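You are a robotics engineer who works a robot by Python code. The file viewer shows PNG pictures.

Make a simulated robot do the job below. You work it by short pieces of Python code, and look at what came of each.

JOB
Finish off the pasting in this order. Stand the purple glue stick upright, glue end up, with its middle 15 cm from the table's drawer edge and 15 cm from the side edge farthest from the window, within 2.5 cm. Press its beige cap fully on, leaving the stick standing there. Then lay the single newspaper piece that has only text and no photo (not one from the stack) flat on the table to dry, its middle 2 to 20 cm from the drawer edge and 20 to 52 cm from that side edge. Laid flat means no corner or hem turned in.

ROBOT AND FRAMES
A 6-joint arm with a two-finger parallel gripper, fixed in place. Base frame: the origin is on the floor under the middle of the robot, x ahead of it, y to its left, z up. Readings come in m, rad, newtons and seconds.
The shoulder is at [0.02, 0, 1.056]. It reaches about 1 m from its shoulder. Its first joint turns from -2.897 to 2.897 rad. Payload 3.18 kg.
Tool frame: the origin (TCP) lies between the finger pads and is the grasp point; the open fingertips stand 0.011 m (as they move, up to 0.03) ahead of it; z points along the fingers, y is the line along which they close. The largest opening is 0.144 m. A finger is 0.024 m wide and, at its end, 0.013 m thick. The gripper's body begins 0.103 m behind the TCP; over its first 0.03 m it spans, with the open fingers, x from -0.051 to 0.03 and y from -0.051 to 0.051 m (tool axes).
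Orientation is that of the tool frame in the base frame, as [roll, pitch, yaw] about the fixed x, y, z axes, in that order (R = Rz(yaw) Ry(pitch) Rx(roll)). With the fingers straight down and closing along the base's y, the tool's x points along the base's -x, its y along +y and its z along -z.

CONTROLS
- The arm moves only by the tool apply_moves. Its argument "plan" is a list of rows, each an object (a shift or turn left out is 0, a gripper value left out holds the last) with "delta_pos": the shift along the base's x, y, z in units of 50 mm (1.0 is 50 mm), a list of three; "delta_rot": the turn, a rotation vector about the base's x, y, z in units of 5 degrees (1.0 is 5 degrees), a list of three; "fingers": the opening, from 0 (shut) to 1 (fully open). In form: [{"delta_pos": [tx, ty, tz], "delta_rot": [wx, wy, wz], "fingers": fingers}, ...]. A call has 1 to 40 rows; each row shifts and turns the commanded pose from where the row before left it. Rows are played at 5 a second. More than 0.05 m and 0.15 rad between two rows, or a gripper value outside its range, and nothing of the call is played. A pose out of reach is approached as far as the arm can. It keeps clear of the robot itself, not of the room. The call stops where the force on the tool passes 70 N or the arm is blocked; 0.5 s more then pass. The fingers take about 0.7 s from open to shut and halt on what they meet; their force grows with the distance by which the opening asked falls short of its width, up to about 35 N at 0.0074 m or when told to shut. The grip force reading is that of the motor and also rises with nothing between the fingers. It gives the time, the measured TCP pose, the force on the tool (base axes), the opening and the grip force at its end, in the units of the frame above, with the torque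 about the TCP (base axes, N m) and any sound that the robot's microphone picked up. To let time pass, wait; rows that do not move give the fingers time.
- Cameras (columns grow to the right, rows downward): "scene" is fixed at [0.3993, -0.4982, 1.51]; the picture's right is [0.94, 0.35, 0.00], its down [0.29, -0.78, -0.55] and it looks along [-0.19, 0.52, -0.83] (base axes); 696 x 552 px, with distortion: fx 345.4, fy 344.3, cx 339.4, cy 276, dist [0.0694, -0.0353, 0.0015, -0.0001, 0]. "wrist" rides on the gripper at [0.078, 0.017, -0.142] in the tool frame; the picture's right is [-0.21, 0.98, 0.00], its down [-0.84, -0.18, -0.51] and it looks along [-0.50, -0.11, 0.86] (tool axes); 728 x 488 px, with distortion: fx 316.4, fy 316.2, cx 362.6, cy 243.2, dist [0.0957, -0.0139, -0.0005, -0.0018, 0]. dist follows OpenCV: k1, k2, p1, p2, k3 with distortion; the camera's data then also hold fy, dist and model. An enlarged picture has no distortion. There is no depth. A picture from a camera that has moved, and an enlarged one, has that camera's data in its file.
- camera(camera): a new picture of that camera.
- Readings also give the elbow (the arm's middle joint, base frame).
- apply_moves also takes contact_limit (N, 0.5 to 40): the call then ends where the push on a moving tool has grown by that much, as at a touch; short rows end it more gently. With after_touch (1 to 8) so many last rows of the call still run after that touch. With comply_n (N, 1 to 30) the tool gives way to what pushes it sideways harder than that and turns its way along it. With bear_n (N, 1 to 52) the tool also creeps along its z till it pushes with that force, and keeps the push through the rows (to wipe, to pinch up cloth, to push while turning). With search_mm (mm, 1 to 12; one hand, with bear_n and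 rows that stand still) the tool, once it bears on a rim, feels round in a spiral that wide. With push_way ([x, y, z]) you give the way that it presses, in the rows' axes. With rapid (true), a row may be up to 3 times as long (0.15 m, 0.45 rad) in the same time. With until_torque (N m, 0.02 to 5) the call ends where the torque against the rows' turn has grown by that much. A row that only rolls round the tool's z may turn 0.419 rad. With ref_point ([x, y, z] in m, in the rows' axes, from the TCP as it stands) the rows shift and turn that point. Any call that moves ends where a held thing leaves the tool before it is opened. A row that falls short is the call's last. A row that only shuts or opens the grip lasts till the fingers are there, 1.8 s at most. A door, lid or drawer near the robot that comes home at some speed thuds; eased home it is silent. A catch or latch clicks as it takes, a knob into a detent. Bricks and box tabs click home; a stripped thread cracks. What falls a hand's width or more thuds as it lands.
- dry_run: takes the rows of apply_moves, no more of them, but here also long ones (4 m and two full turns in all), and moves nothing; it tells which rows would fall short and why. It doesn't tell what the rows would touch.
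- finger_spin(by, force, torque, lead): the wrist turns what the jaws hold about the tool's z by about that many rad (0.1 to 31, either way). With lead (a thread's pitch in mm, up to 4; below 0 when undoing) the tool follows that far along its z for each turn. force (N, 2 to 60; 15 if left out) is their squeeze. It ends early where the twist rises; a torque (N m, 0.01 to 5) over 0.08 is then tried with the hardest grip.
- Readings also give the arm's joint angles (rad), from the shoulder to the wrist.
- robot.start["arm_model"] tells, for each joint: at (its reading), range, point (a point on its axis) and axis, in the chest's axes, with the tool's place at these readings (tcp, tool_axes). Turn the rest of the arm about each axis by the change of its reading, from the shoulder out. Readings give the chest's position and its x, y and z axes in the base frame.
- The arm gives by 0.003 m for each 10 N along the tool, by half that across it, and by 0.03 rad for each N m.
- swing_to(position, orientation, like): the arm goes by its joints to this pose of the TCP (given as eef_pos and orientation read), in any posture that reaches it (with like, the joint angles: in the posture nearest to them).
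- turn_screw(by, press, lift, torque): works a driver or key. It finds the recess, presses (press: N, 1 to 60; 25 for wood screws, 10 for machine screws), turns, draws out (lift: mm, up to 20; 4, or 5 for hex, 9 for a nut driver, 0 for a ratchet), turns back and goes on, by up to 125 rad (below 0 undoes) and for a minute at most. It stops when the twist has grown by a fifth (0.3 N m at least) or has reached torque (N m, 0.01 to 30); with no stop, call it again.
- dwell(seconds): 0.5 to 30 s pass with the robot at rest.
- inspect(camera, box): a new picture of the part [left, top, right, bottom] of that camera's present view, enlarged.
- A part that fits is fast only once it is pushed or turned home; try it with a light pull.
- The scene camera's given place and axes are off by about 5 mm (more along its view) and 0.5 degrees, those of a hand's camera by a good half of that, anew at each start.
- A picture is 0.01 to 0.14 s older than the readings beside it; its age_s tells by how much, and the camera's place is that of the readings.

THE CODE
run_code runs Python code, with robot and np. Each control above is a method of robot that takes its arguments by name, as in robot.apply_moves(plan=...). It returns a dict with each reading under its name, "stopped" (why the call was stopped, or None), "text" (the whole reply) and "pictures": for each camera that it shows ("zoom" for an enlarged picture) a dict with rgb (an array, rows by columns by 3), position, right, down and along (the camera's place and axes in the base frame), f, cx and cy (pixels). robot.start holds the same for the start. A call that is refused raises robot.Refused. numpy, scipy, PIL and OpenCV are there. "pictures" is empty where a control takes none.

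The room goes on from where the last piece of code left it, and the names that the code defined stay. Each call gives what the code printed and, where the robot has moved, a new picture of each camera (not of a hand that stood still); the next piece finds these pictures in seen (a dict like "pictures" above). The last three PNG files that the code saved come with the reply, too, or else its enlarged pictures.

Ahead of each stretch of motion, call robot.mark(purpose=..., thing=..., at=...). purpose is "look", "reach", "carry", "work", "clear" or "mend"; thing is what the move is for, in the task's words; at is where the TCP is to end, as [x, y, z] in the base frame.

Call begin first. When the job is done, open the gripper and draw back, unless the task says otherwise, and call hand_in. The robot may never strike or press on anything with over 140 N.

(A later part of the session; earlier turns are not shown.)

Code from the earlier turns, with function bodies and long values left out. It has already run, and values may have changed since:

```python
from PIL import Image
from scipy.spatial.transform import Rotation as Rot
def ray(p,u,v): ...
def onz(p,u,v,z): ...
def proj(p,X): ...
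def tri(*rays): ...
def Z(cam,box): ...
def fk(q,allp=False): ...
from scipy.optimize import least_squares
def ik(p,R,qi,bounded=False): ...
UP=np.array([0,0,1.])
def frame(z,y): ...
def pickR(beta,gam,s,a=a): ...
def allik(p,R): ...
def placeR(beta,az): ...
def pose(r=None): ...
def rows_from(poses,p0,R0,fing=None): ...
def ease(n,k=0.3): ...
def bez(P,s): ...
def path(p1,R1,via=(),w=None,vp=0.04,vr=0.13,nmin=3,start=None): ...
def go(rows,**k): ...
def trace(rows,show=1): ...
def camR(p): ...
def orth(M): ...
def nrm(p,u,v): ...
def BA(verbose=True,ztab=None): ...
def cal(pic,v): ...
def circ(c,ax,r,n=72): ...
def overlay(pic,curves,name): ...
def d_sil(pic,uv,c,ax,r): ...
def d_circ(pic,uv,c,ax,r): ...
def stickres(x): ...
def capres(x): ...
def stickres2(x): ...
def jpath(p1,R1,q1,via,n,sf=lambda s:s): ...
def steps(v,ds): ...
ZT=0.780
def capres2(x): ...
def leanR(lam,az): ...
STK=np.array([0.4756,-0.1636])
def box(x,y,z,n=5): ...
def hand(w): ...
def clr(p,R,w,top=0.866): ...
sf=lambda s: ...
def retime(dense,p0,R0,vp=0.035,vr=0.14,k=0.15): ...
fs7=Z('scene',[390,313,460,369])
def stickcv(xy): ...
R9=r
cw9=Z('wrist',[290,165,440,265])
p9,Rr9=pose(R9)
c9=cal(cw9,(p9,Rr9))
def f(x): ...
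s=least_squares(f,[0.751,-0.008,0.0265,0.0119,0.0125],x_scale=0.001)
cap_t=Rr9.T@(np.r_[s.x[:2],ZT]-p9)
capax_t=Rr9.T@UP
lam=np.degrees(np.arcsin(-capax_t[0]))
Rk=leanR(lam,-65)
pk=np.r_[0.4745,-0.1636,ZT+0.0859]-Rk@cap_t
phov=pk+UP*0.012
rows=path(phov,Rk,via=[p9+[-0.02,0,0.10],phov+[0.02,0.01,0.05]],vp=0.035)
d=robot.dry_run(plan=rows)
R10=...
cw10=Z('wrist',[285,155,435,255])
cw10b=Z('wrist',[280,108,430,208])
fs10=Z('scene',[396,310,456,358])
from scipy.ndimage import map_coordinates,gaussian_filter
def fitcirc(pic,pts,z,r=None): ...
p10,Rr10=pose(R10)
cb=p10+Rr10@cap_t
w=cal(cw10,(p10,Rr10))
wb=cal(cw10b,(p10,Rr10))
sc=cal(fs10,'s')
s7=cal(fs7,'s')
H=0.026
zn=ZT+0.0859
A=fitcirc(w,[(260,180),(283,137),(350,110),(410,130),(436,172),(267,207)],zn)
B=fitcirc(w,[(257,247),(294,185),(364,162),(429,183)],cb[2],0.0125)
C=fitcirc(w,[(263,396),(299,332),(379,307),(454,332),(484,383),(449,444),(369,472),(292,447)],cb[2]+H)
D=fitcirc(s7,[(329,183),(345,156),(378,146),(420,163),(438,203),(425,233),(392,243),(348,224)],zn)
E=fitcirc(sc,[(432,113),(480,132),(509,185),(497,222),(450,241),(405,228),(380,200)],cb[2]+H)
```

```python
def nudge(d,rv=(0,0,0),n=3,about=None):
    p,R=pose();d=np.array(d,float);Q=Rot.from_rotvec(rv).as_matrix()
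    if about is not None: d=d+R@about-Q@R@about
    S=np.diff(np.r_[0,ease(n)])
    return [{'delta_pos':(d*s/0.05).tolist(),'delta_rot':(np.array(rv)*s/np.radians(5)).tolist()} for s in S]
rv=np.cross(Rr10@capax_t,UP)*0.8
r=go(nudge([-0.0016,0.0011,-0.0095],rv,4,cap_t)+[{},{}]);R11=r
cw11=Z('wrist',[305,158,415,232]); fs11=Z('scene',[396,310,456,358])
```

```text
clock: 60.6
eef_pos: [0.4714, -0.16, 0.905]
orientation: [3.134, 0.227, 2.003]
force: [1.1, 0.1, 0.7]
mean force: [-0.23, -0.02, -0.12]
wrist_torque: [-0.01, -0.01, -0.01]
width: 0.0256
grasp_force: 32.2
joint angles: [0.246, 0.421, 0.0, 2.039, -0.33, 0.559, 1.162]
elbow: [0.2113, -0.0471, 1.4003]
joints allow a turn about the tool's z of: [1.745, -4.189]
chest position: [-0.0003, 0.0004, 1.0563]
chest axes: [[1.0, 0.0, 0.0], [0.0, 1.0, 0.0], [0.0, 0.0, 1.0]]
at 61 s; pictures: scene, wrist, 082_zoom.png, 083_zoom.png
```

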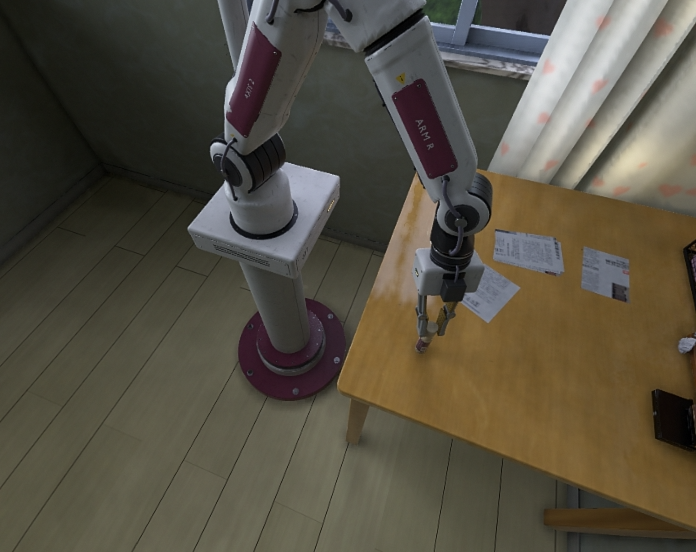

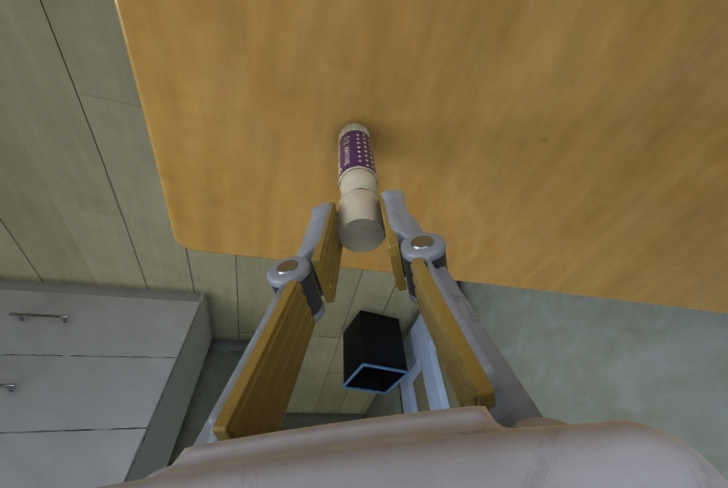

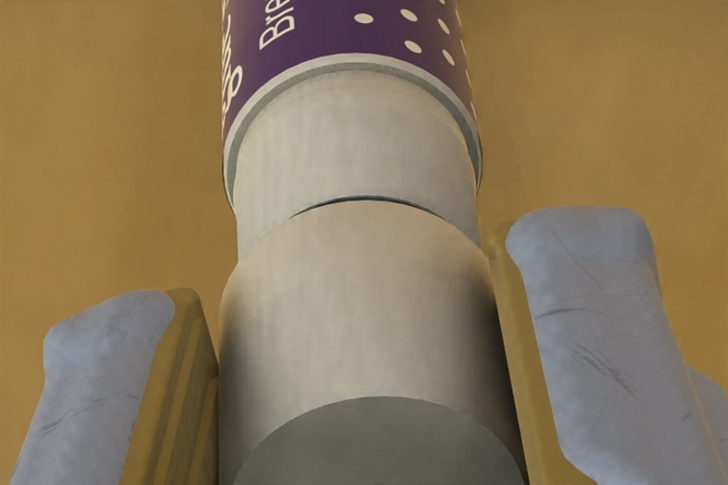

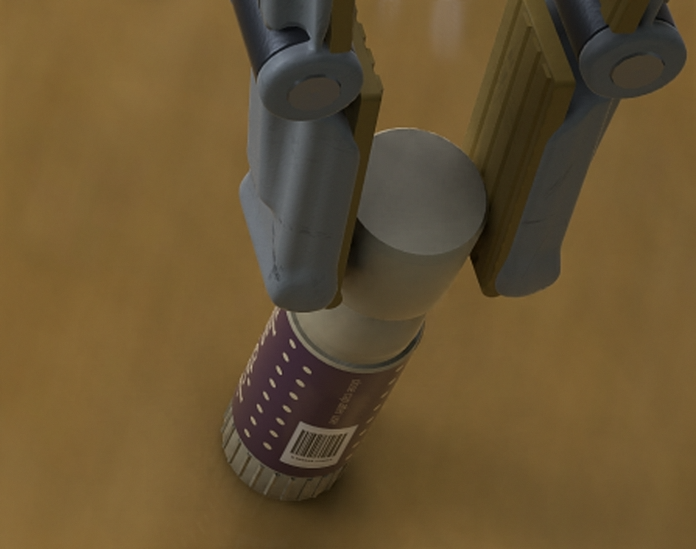

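```python
p11,Rr11=pose(R11);cb=p11+Rr11@cap_t;print('cap bottom by arm',cb,'axis',Rr11@capax_t, 'cam',cw11['position']-cw10['position'])
w=cal(cw11,(p11,Rr11));sc=cal(fs11,'s')
print('W shoulder',fitcirc(w,[(223,168),(258,88),(352,53),(440,80),(482,160)],ZT+0.0653))
print('W neck',fitcirc(w,[(295,213),(365,194),(440,216)],zn,0.011))
B=fitcirc(w,[(219,315),(265,236),(365,200),(455,228),(490,270)],cb[2],0.0125);print('W cap bottom',B)
E=fitcirc(sc,[(407,127),(456,146),(486,199),(473,236),(426,255),(381,242),(357,214)],cb[2]+H);print('S cap top',E)
E2=fitcirc(sc,[(345,300),(395,320),(430,311)],cb[2],0.0125);print('S cap bot',E2)
```

```text
cap bottom by arm [ 0.4735 -0.164   0.871 ] axis [-0.003   0.0041  1.    ] cam [-0.0033 -0.0011 -0.0084]
W shoulder (array([ 0.474 , -0.1643,  0.0127]), np.float64(0.11))
W neck (array([ 0.474 , -0.1649]), np.float64(0.03))
W cap bottom (array([ 0.4734, -0.1639]), np.float64(0.14))
S cap top (array([ 0.4728, -0.1655,  0.012 ]), np.float64(0.28))
S cap bot (array([ 0.4734, -0.1653]), np.float64(0.12))
at 61 s; pictures: none, as the robot has not moved
```

```python
robot.mark(purpose='work',thing='beige cap',at=(p11-UP*0.025).tolist())
r=go(steps([0,0,-1],[0.001]*5+[0.002]*9),contact_limit=4);R12=r
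cw12=Z('wrist',[280,130,430,230]); fs12=Z('scene',[396,310,456,358])
```

```text
clock: 62.4
eef_pos: [0.471, -0.1585, 0.8999]
orientation: [3.134, 0.227, 1.999]
force: [-0.2, 0.5, 0.2]
wrist_torque: [0.0, -0.01, 0.02]
width: 0.0256
grasp_force: 32.6
joint angles: [0.244, 0.428, 0.0, 2.042, -0.333, 0.55, 1.169]
elbow: [0.2131, -0.0496, 1.3992]
joints allow a turn about the tool's z of: [1.745, -4.189]
chest position: [-0.0003, 0.0004, 1.0563]
chest axes: [[1.0, 0.0, 0.0], [0.0, 1.0, 0.0], [0.0, 0.0, 1.0]]
stopped in row 7: the force on the tool changed by as much as was asked; the commanded pose now lies on the row's line, as far along as the tool got
at 62 s; pictures: scene, wrist, 086_zoom.png, 087_zoom.png
```

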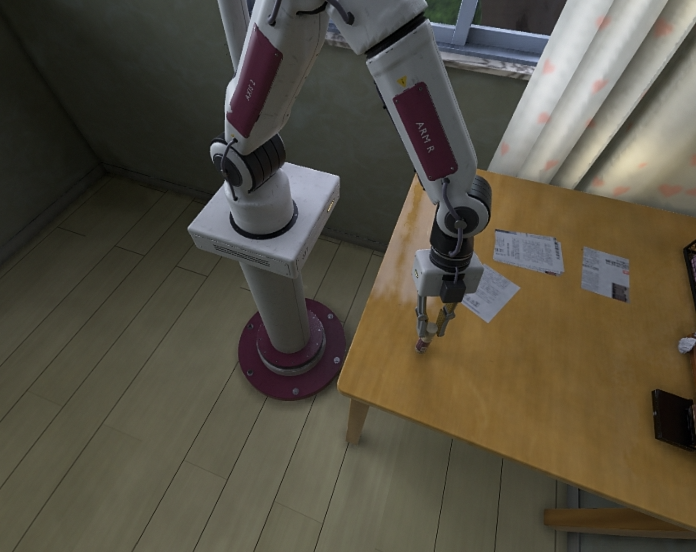

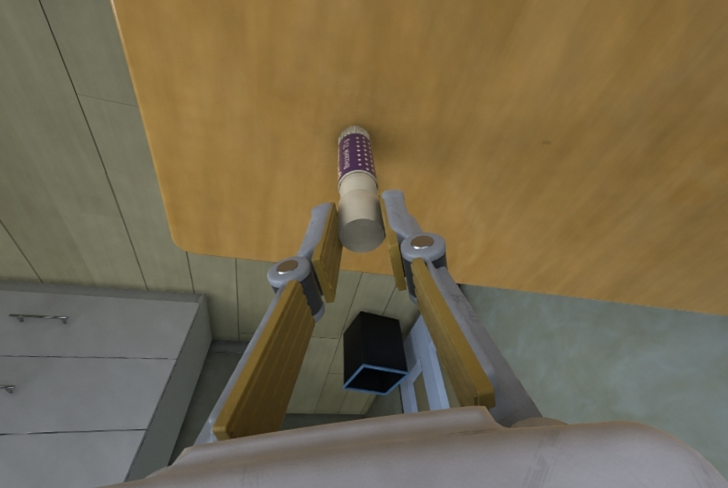

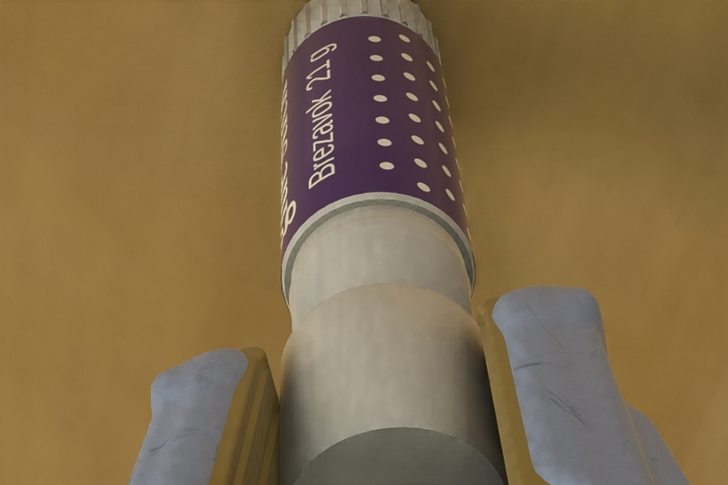

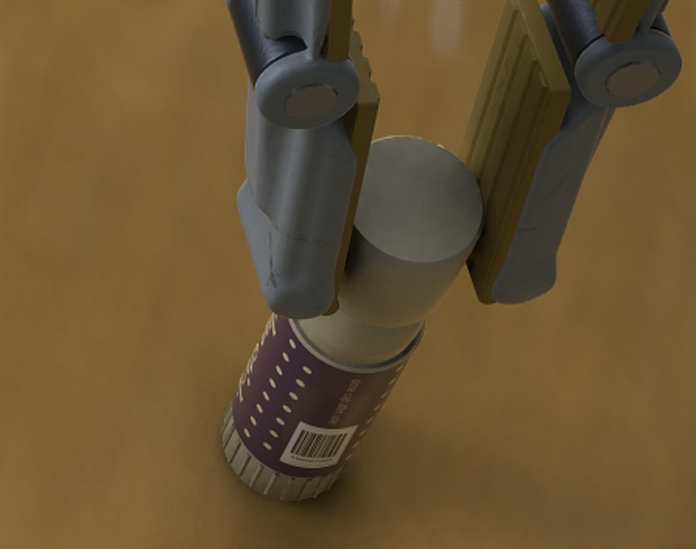

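```python
def edgefit(pic,xy,z,r,angs,fixr=False,rng=0.0008,sign=0,ch=None):
    g=pic['rgb'].astype(float); g=g.mean(2) if ch is None else g@np.array(ch); g=gaussian_filter(g,0.8)
    P=[];uv=[]
    for t in np.radians(angs):
        u=np.array([np.cos(t),np.sin(t)]);ds=np.linspace(-rng,rng,81)
        a_,b=proj(pic,np.r_[xy+u*(r-rng),z]),proj(pic,np.r_[xy+u*(r+rng),z])
        L=a_+np.outer(np.linspace(0,1,81),b-a_);v=map_coordinates(g,[L[:,1],L[:,0]],order=3);gr=np.gradient(v)
        i=np.argmax(np.abs(gr) if sign==0 else gr*sign);P.append(xy+u*(r+ds[i]));uv.append(L[i])
    P=np.array(P)
    if fixr: s=least_squares(lambda x:(np.linalg.norm(P-x[:2],axis=1)-r)*1e3,xy,x_scale=1e-3,loss='soft_l1',f_scale=0.05)
    else: s=least_squares(lambda x:(np.linalg.norm(P-x[:2],axis=1)-x[2])*1e3,[*xy,r],x_scale=1e-3,loss='soft_l1',f_scale=0.05)
    return (s.x*1000).round(2),np.median(np.abs(s.fun)).round(3)
cw12b=Z('wrist',[290,160,430,254])
p12,Rr12=pose(R12);cb=p12+Rr12@cap_t;print('cap bottom by arm',cb,'axis',Rr12@capax_t, 'cam',cw12['position']-cw11['position'])
w=cal(cw12b,(p12,Rr12));sc=cal(fs12,'s');w10=cal(cw10,(p10,Rr10))
near=np.arange(30,190,6)
print('10 shoulder',edgefit(w10,np.array([0.4735,-0.1617]),ZT+0.0653,0.0126,near[3:-3],sign=-1,fixr=True))
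print('10 neck',edgefit(w10,np.array([0.4736,-0.1622]),zn,0.0105,np.arange(0,215,6),sign=1))
x=fitcirc(cal(cw12,(p12,Rr12)),[(281,275),(306,218),(378,192),(443,212),(476,270)],ZT+0.0653);print(x)
print('12 shoulder',edgefit(w,x[0][:2],ZT+0.0653,0.0126,near[3:-3],sign=-1,fixr=True))
print('12 cap bot',fitcirc(cal(cw12,(p12,Rr12)),[(281,368),(318,306),(388,283),(453,304)],cb[2],0.0125))
ct=cb+Rr12@capax_t*H
print('12 cap top',edgefit(w,ct[:2],ct[2],0.0118,np.r_[60:160:5,230:350:5]),ct)
print('S neck',edgefit(s7,np.array([0.4726,-0.1643]),zn,0.0111,np.arange(0,200,6),ch=[-1,0,1.5]))
print('S cap top',edgefit(sc,np.array([0.4728,-0.1645]),zn+H,0.0119,np.arange(-130,140,6)))
print('S cap top manual',fitcirc(sc,[(403,136),(452,155),(482,207),(469,244),(422,263),(377,250),(353,222)],zn+H))
overlay(sc,[circ(np.r_[D[0][:2],zn],UP,0.0125),circ(np.r_[D[0][:2],zn+H],UP,0.0119),circ(np.r_[D[0][:2],ZT+0.0653],UP,0.0125)],'b.png')
Image.fromarray(cw12b['rgb']).save('a.png')
```

```text
cap bottom by arm [ 0.473  -0.1625  0.8659] axis [-0.003   0.0041  1.    ] cam [-0.0004  0.0013 -0.0042]
10 shoulder (array([ 473.37, -161.81]), np.float64(0.012))
10 neck (array([ 473.17, -161.9 ,   10.42]), np.float64(0.055))
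(array([ 0.4732, -0.1626,  0.0127]), np.float64(0.19))
12 shoulder (array([ 473.13, -162.5 ]), np.float64(0.018))
12 cap bot (array([ 0.473 , -0.1625]), np.float64(0.13))
12 cap top (array([ 472.91, -162.15,   11.89]), np.float64(0.026)) [ 0.473  -0.1624  0.8919]
S neck (array([ 472.6 , -164.35,   11.02]), np.float64(0.029))
S cap top (array([ 472.94, -164.29,   12.04]), np.float64(0.051))
S cap top manual (array([ 0.473 , -0.1646,  0.012 ]), np.float64(0.24))
at 62 s; pictures: b.png, a.png
```

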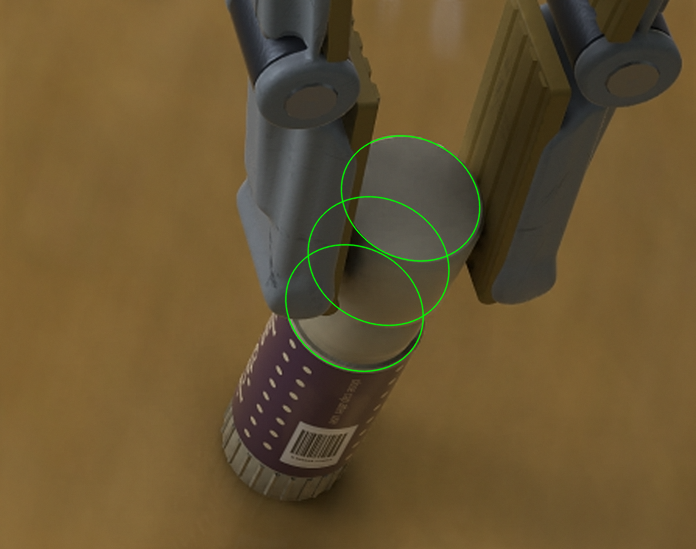

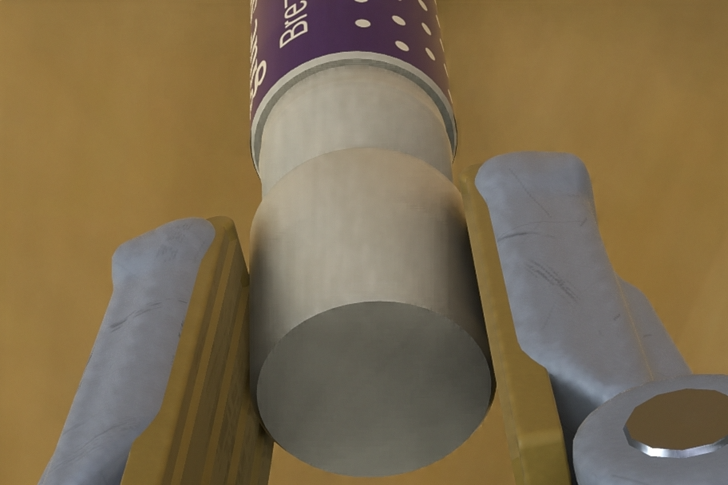

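```python
r=go(steps([0,0,-1],[0.001]*6+[0.002]*6),contact_limit=14);R13=r
cw13=Z('wrist',[290,160,430,254]); fs13=Z('scene',[396,310,456,358])
```

```text
clock: 65.3
eef_pos: [0.4722, -0.1588, 0.8819]
orientation: [3.134, 0.227, 1.999]
force: [-0.2, 0.4, 0.4]
wrist_torque: [0.0, 0.02, -0.03]
width: 0.0256
grasp_force: 32.4
joint angles: [0.244, 0.461, 0.0, 2.054, -0.363, 0.504, 1.203]
elbow: [0.2233, -0.052, 1.3929]
joints allow a turn about the tool's z of: [1.745, -4.189]
chest position: [-0.0003, 0.0004, 1.0563]
chest axes: [[1.0, 0.0, 0.0], [0.0, 1.0, 0.0], [0.0, 0.0, 1.0]]
at 65 s; pictures: scene, wrist, 091_zoom.png, 092_zoom.png
```

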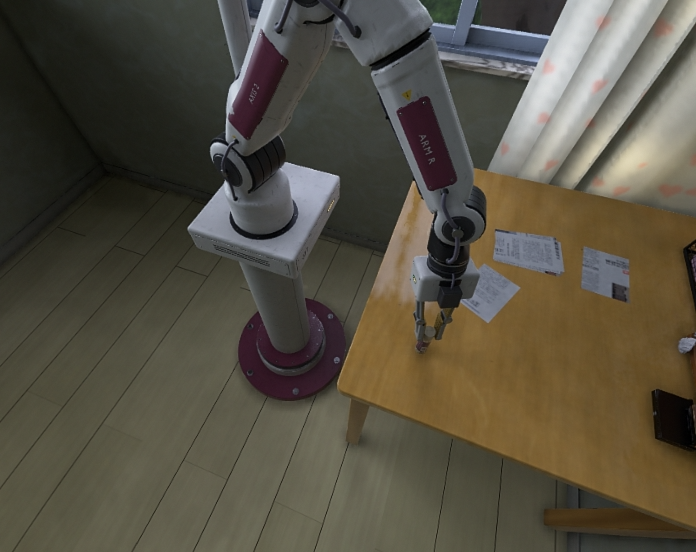

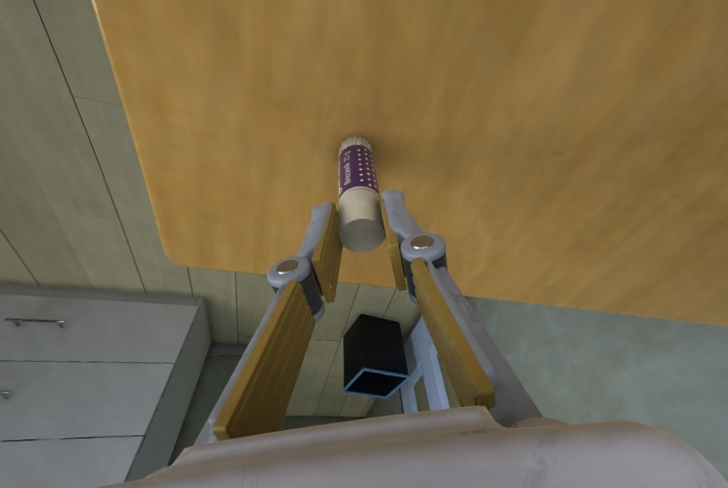

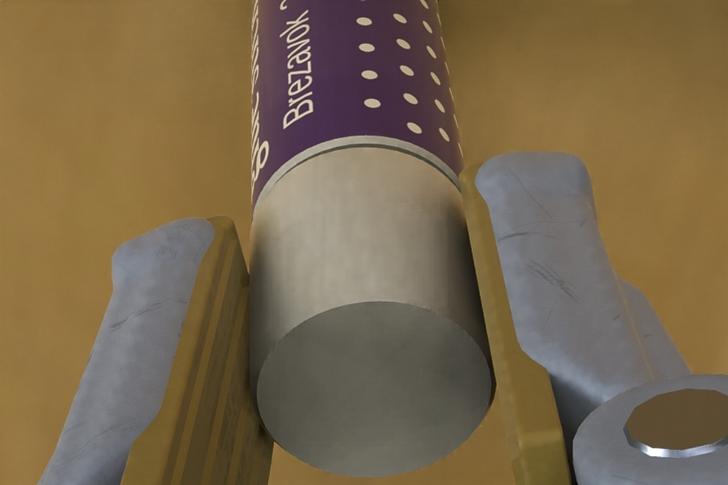

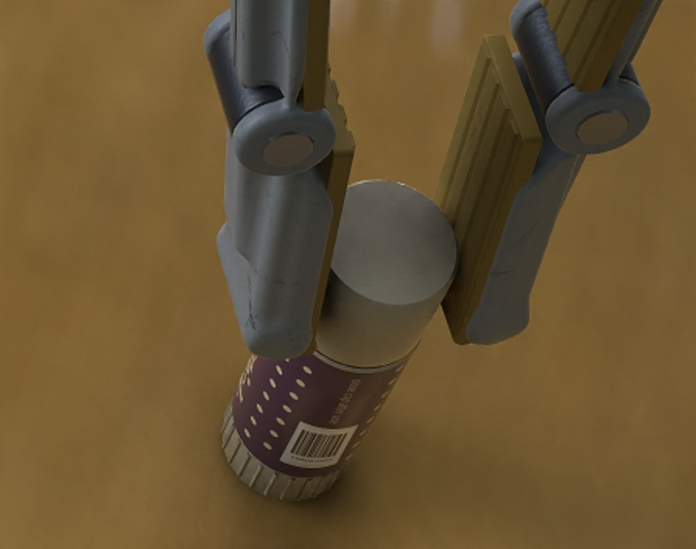

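```python
r=go(steps([0,0,-1],[0.001]*9)+[{},{}],contact_limit=30);R14=r
cw14=Z('wrist',[290,160,430,254]); fs14=Z('scene',[396,310,456,358])
```

```text
clock: 67.6
eef_pos: [0.4709, -0.1605, 0.8792]
orientation: [3.134, 0.229, 2.002]
force: [-1.7, 0.8, 17.8]
mean force: [-1.8, 0.56, 17.55]
wrist_torque: [0.01, 0.09, 0.0]
width: 0.0256
grasp_force: 32.4
joint angles: [0.244, 0.466, 0.0, 2.056, -0.37, 0.499, 1.21]
elbow: [0.2242, -0.0527, 1.3914]
joints allow a turn about the tool's z of: [1.745, -4.189]
chest position: [-0.0005, 0.0005, 1.0563]
chest axes: [[1.0, 0.0, 0.0002], [0.0, 1.0, -0.0001], [-0.0002, 0.0001, 1.0]]
heard: snap
at 68 s; pictures: scene, wrist, 095_zoom.png, 096_zoom.png
```

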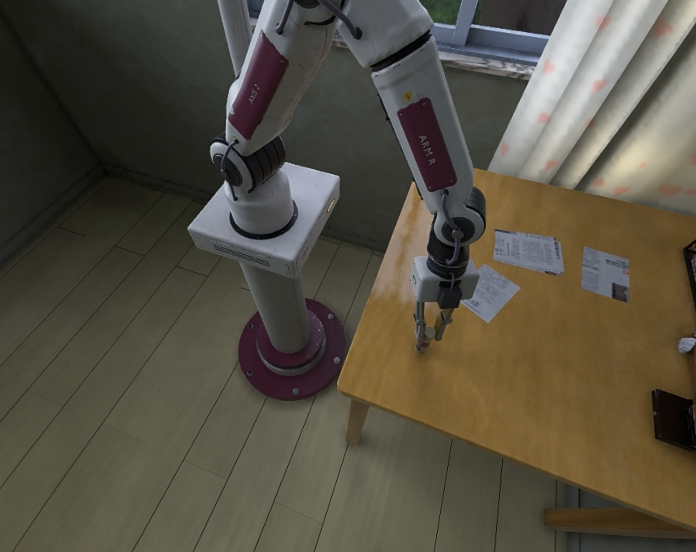

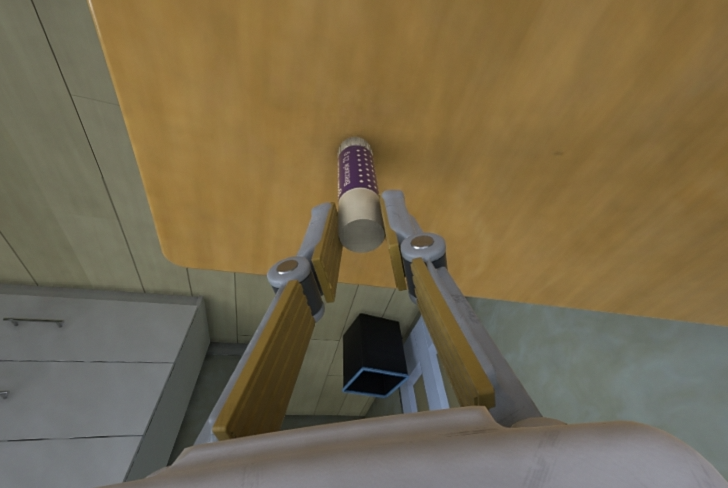

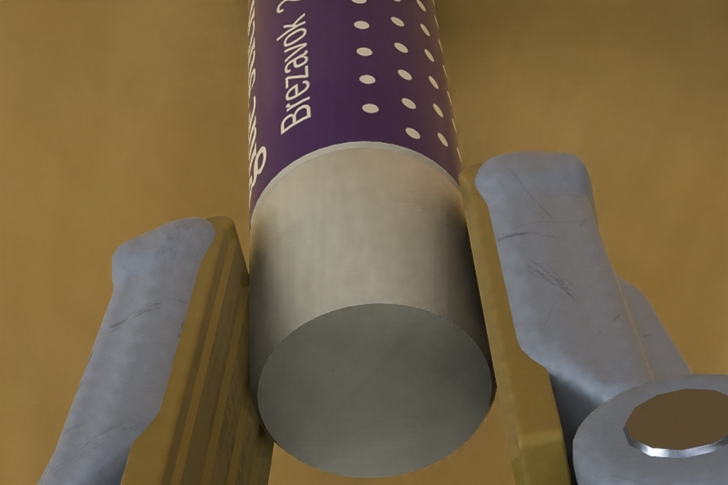

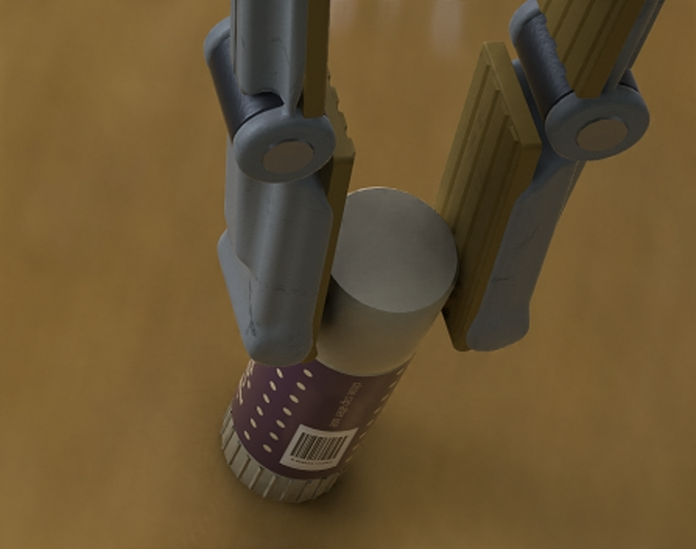

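```python
p14,_=pose()
robot.mark(purpose='clear',thing='beige cap',at=(p14+UP*0.045).tolist())
r=go(steps([0,0,1],[0.0025,0.0025])+[{},{'fingers':0.032/0.144},{'fingers':0.048/0.144}]);R15=r
cw15=Z('wrist',[290,160,430,254]); fs15=Z('scene',[396,310,456,358])
```

```text
clock: 69.5
eef_pos: [0.4707, -0.1602, 0.8773]
orientation: [3.132, 0.221, 2.002]
force: [-0.2, 0.3, 0.4]
mean force: [-0.07, -0.52, 2.32]
wrist_torque: [-0.01, 0.0, -0.02]
width: 0.0481
grasp_force: 0.1
joint angles: [0.25, 0.469, 0.0, 2.054, -0.353, 0.497, 1.19]
elbow: [0.2262, -0.0536, 1.3901]
joints allow a turn about the tool's z of: [1.745, -4.189]
chest position: [-0.0003, 0.0004, 1.0563]
chest axes: [[1.0, 0.0, 0.0], [0.0, 1.0, 0.0], [0.0, 0.0, 1.0]]
at 70 s; pictures: scene, wrist, 099_zoom.png, 100_zoom.png
```

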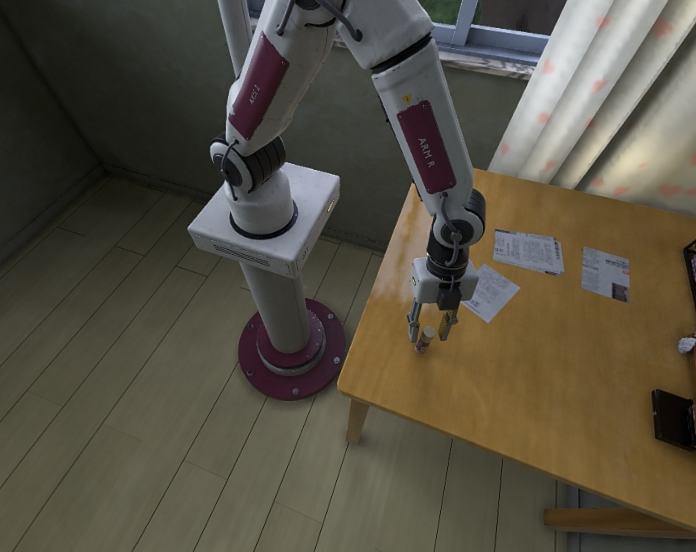

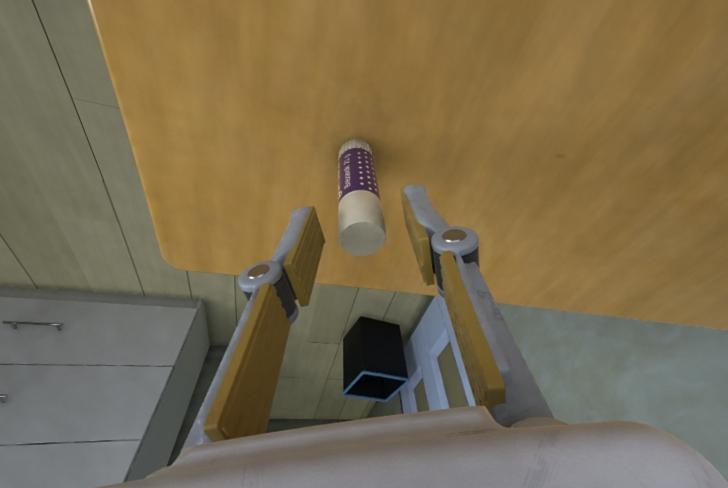

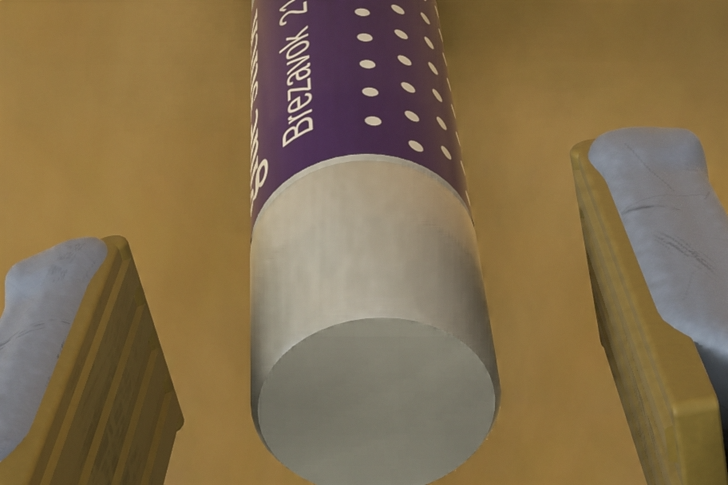

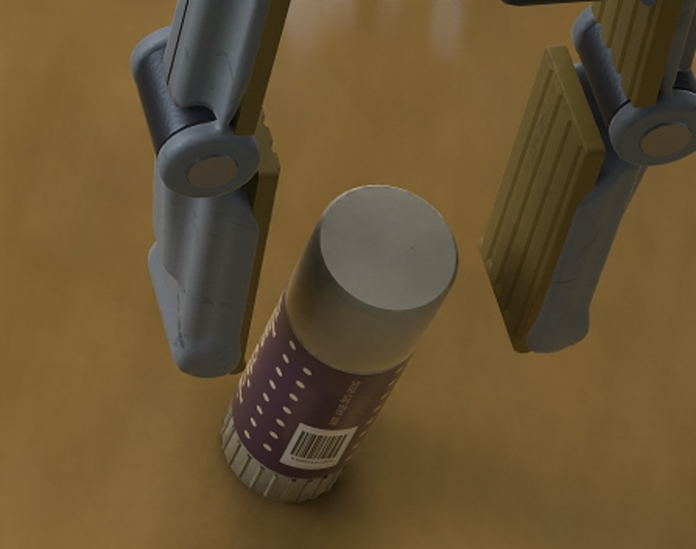

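```python
STK=np.array([0.473,-0.1635])
p15,_=pose()
Rn=leanR(0,-88); pn=np.array([0.587,0.040,ZT+0.0297])
pnh=pn+UP*0.007
rows=path(pnh,Rn,via=[p15+[-0.008,0.018,0.075],pnh+[-0.01,-0.02,0.10]],vp=0.035)
n=len(rows)
for i,r_ in enumerate(rows): r_['fingers']=(0.048 if i<n//2 else 0.040)/0.144
p,R=pose()
for r_ in rows:
    p=p+0.05*np.array(r_['delta_pos']);R=Rot.from_rotvec(np.radians(5)*np.array(r_['delta_rot'])).as_matrix()@R
    print(p.round(3),np.round(clr(p,R,0.048,0.872),3))
trace(rows,4)
d=robot.dry_run(plan=rows);print(d['text'])
if d['text'].startswith('every row'):
    robot.mark(purpose='reach',thing='text-only newspaper piece',at=pn.tolist())
    r=go(rows);R16=r
```

```text
[ 0.47  -0.159  0.88 ] [0.011 0.848]
[ 0.47  -0.157  0.887] [0.011 0.855]
[ 0.472 -0.15   0.898] [0.007 0.866]
[ 0.478 -0.136  0.909] [0.009 0.877]
[ 0.49  -0.114  0.916] [0.021 0.884]
[ 0.505 -0.088  0.917] [0.04  0.885]
[ 0.522 -0.061  0.913] [0.067 0.881]
[ 0.54  -0.033  0.903] [0.098 0.871]
[ 0.557 -0.008  0.887] [0.129 0.856]
[0.571 0.014 0.867] [0.155 0.836]
[0.58  0.029 0.847] [0.156 0.817]
[0.585 0.036 0.831] [0.155 0.801]
[0.587 0.039 0.82 ] [0.154 0.79 ]
[0.587 0.04  0.817] [0.154 0.787]
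0 [ 0.47  -0.159  0.88 ] [ 0.25  0.46  0.    2.05 -0.35  0.5   1.19] 0.0 0.46
4 [ 0.49  -0.114  0.916] [ 0.17  0.43  0.    1.95 -0.21  0.68  1.25] 0.0 0.28
8 [ 0.557 -0.008  0.887] [-0.02  0.62  0.    1.71 -0.09  0.8   1.5 ] 0.0 0.16
12 [0.587 0.039 0.82 ] [-0.07  0.8   0.    1.58 -0.    0.76  1.6 ] 0.0 0.2
13 [0.587 0.04  0.817] [-0.07  0.8   0.    1.58 -0.    0.75  1.61] 0.0 0.21
every row is in reach
clock: 72.7
eef_pos: [0.5868, 0.0399, 0.8178]
orientation: [-3.136, 0.001, 1.609]
force: [0.3, -0.3, -0.3]
wrist_torque: [0.01, -0.01, 0.01]
width: 0.0405
grasp_force: 0.0
joint angles: [-0.072, 0.806, 0.0, 1.573, -0.005, 0.768, 1.607]
elbow: [0.3295, 0.0216, 1.3009]
joints allow a turn about the tool's z of: [1.396, -4.538]
chest position: [-0.0003, 0.0004, 1.0563]
chest axes: [[1.0, 0.0, 0.0], [0.0, 1.0, 0.0], [0.0, 0.0, 1.0]]
at 73 s; pictures: scene, wrist
```

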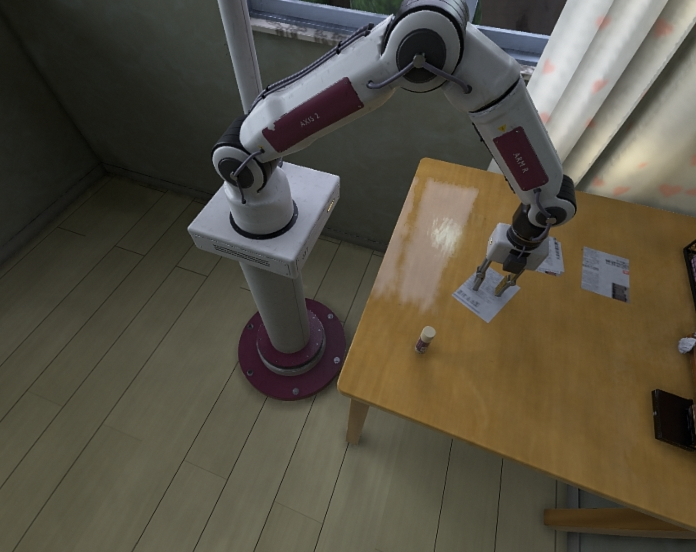

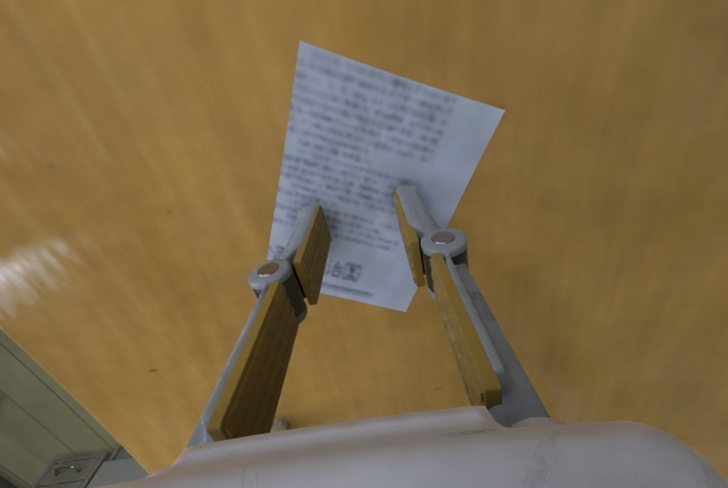

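```python
r=go(steps([0,0,-1],[0.003,0.002,0.0015,0.001,0.001,0.001,0.001,0.001]),contact_limit=2.5);R17=r
W17=r['pictures'].get('wrist') or robot.camera(camera='wrist')['pictures']['wrist']
if r['stopped']:
    robot.mark(purpose='carry',thing='text-only newspaper piece',at=[0.437,0.042,r['eef_pos'][2]])
    r=go([{},{}]+steps([-1,0,0],[0.003,0.006,0.008,0.008,0.005]),bear_n=3);R18=r
```

```text
clock: 74.3
eef_pos: [0.5868, 0.0405, 0.8105]
orientation: [-3.136, 0.001, 1.609]
force: [-0.8, -0.4, 0.0]
wrist_torque: [-0.01, -0.02, 0.02]
width: 0.0405
grasp_force: 0.1
joint angles: [-0.072, 0.819, 0.0, 1.576, -0.005, 0.754, 1.607]
elbow: [0.3309, 0.0248, 1.2963]
joints allow a turn about the tool's z of: [1.396, -4.538]
chest position: [-0.0003, 0.0004, 1.0563]
chest axes: [[1.0, 0.0, 0.0], [0.0, 1.0, 0.0], [0.0, 0.0, 1.0]]
stopped in row 5: the force on the tool changed by as much as was asked; the commanded pose now lies on the row's line, as far along as the tool got
clock: 76.1
eef_pos: [0.5592, 0.0392, 0.8115]
orientation: [3.141, 0.003, 1.611]
force: [0.6, 0.1, 2.6]
wrist_torque: [0.03, -0.08, 0.01]
width: 0.0405
grasp_force: 0.3
joint angles: [-0.075, 0.761, 0.0, 1.702, -0.005, 0.679, 1.611]
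elbow: [0.3155, 0.021, 1.3138]
joints allow a turn about the tool's z of: [1.396, -4.538]
chest position: [-0.0003, 0.0004, 1.0563]
chest axes: [[1.0, 0.0, 0.0], [0.0, 1.0, 0.0], [0.0, 0.0, 1.0]]
at 76 s; pictures: scene, wrist
```

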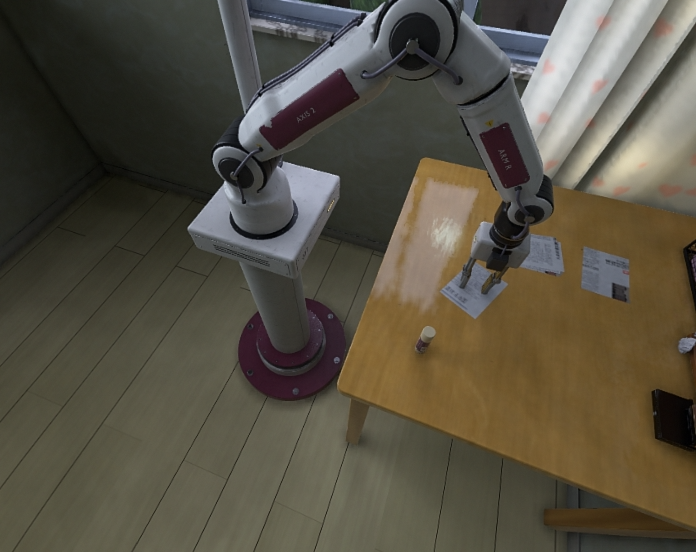

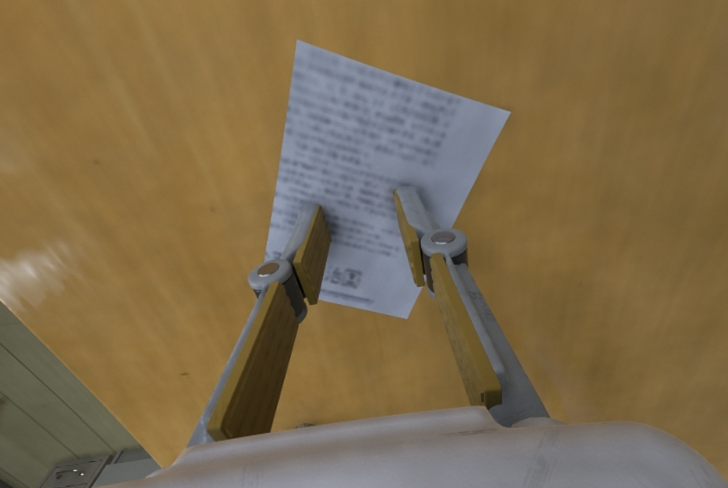

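```python
r=go(nudge([-0.120,0.003,0],n=13),bear_n=3);R19=r
```

```text
clock: 79.1
eef_pos: [0.4372, 0.0417, 0.8109]
orientation: [3.141, 0.003, 1.611]
force: [0.7, 0.0, 4.2]
wrist_torque: [-0.03, -0.11, 0.01]
width: 0.0405
grasp_force: 0.4
joint angles: [-0.105, 0.571, 0.0, 2.14, -0.007, 0.431, 1.642]
elbow: [0.2646, 0.0289, 1.3672]
joints allow a turn about the tool's z of: [1.396, -4.538]
chest position: [-0.0003, 0.0004, 1.0563]
chest axes: [[1.0, 0.0, 0.0], [0.0, 1.0, 0.0], [0.0, 0.0, 1.0]]
at 79 s; pictures: scene, wrist
```

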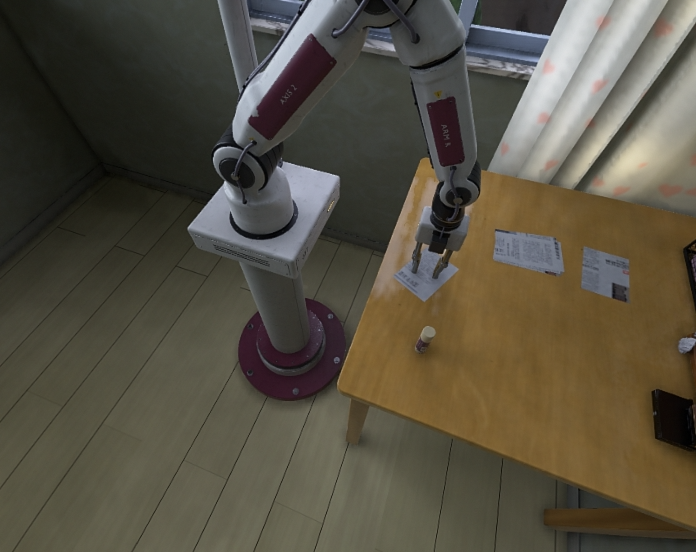

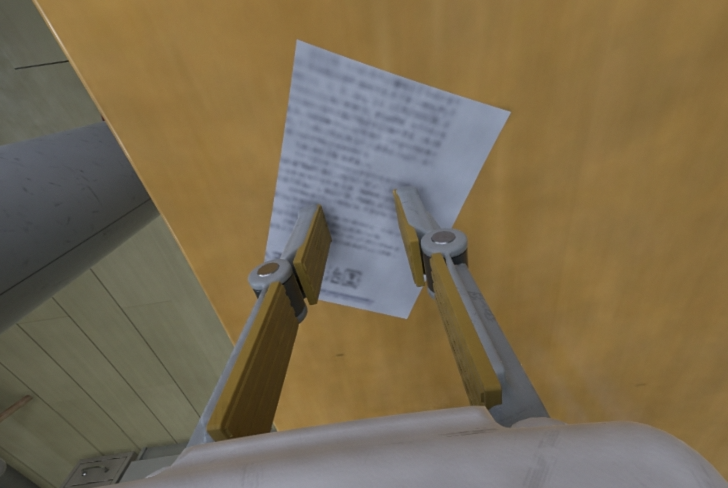

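```python
p19,R_=pose();pe=p19+[-0.01,0.04,0.15]
rows=path(pe,R_,via=[p19+[0,0,0.08]],vp=0.028)
n=len(rows)
for i,r_ in enumerate(rows): r_['fingers']=float(np.interp(i,[2,n-2],[0.040/0.144,1]))
trace(rows,3)
robot.mark(purpose='clear',thing='text-only newspaper piece',at=pe.tolist())
r=go(rows);R20=r
e1=Z('scene',[368,228,484,320]); e2=Z('wrist',[215,95,515,335]); e3=Z('scene',[330,190,660,450])
```

```text
0 [0.437 0.042 0.817] [-0.1   0.56  0.    2.14 -0.01  0.44  1.64] 0.0 0.42
3 [0.435 0.052 0.888] [-0.13  0.4   0.    2.11 -0.01  0.63  1.66] 0.0 0.33
6 [0.428 0.079 0.956] [-0.19  0.28  0.    2.05 -0.    0.82  1.73] 0.0 0.14
7 [0.427 0.082 0.961] [-0.2   0.27  0.    2.04 -0.    0.83  1.73] 0.0 0.13
clock: 81.1
eef_pos: [0.4271, 0.0821, 0.9596]
orientation: [-3.138, -0.001, 1.605]
force: [0.4, 0.8, -0.5]
wrist_torque: [0.0, 0.02, -0.02]
width: 0.1442
grasp_force: 0.1
joint angles: [-0.199, 0.269, 0.0, 2.042, 0.0, 0.833, 1.733]
elbow: [0.1607, 0.0273, 1.4255]
joints allow a turn about the tool's z of: [1.222, -4.712]
chest position: [-0.0003, 0.0004, 1.0563]
chest axes: [[1.0, 0.0, 0.0], [0.0, 1.0, 0.0], [0.0, 0.0, 1.0]]
at 81 s; pictures: scene, wrist, 112_zoom.png, 113_zoom.png, 114_zoom.png
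```

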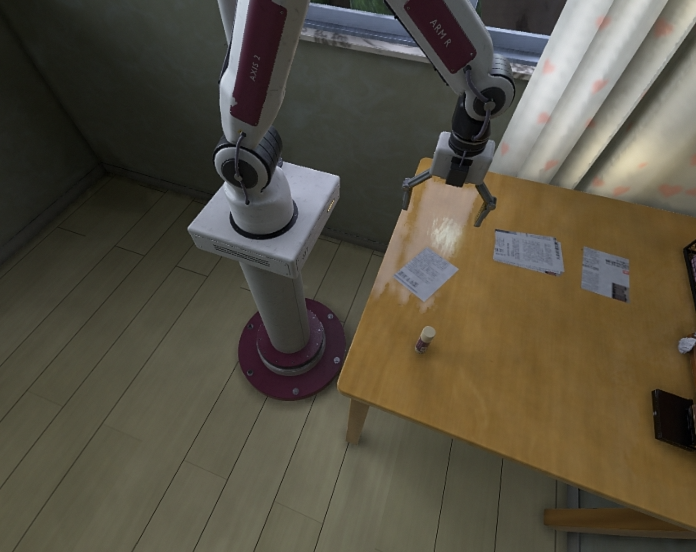

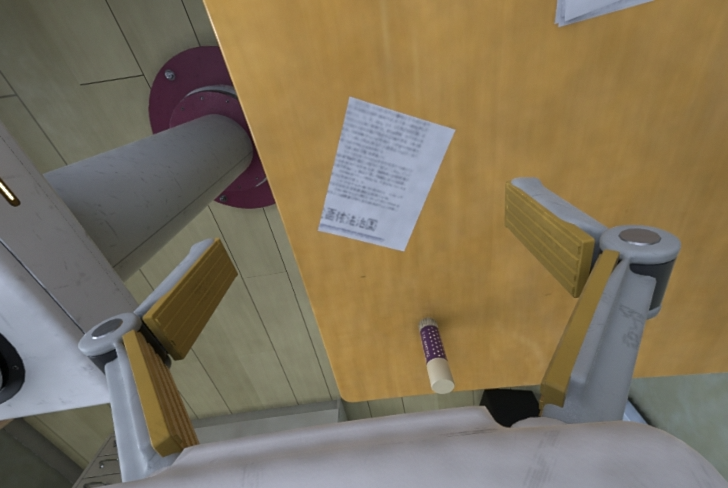

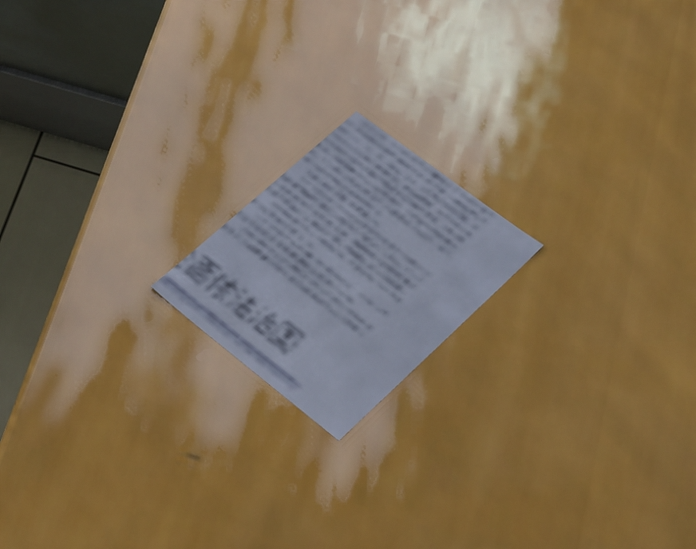

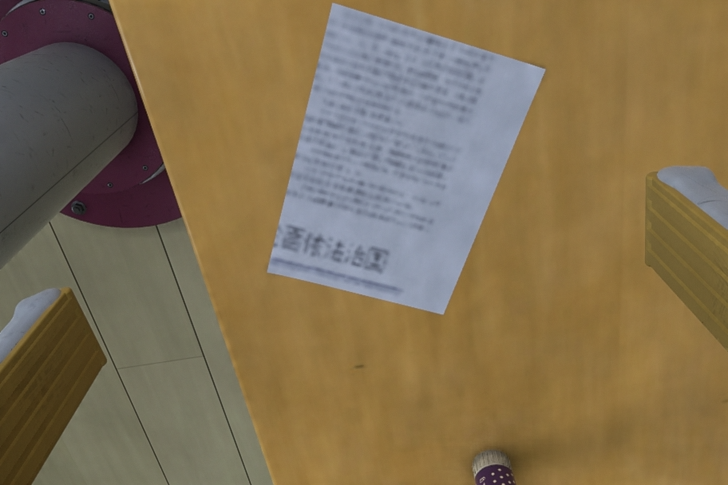

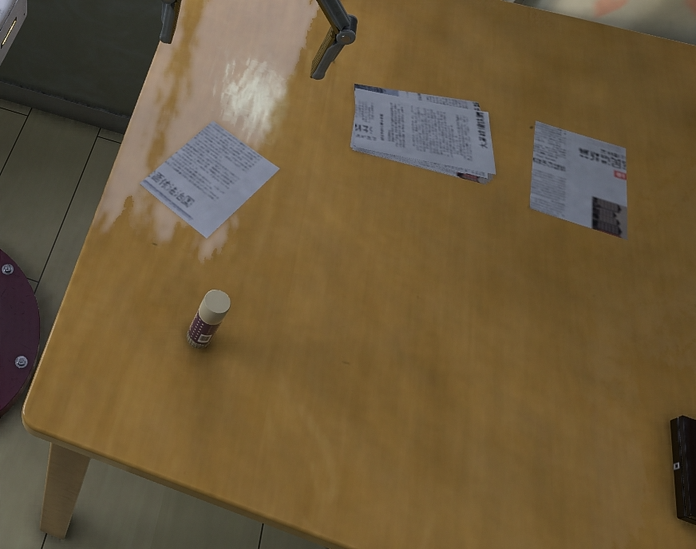

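```python
wf=cal(seen['wrist'],pose(R20));w2=cal(e2,pose(R20));s1=cal(e1,'s')
xe=np.mean([onz(w2,*q,ZT-0.002)[0] for q in [(109,0),(273,484)]]); ye=np.mean([onz(wf,*q,ZT-0.002)[1] for q in [(370,400),(520,386),(700,375)]])
Cs=np.array([tri(ray(s1,*u),ray(w2,*v))[0] for u,v in [((151,287),(267,272)),((358,111),(333,3)),((544,246),(545,69)),((338,439),(443,315))]])
print(xe,ye,Cs);m=Cs.mean(0);print('paper',m[0]-xe,m[1]-ye,[np.linalg.norm(Cs[i]-Cs[i-1]).round(4) for i in range(4)])
top=tri(ray(cal(e3,'s'),217,301),ray(wf,443.5,386))[0];print('stick top',top,top[0]-xe,top[1]-ye)
e4=Z('wrist',[370,310,505,400])
```

```text
0.3260118467498324 -0.3115016460795614 [[ 0.3619  0.0033  0.7805]
 [ 0.4246  0.1297  0.781 ]
 [ 0.5168  0.0844  0.7804]
 [ 0.4542 -0.042   0.7798]]
paper 0.11338242447187558 0.3553681178536133 [np.float64(0.1028), np.float64(0.1411), np.float64(0.1028), np.float64(0.141)]
stick top [ 0.4731 -0.1634  0.8702] 0.14704907800166178 0.14807786305307477
at 81 s; pictures: 116_zoom.png
```

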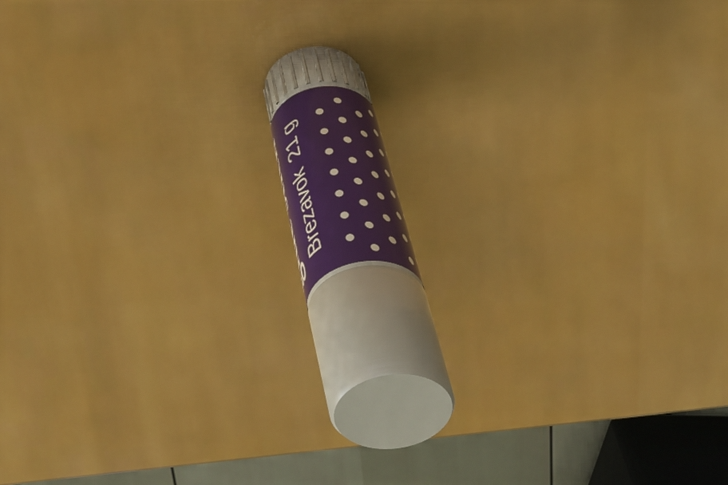

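Request:
hand_in()

```text
Handed in.
```

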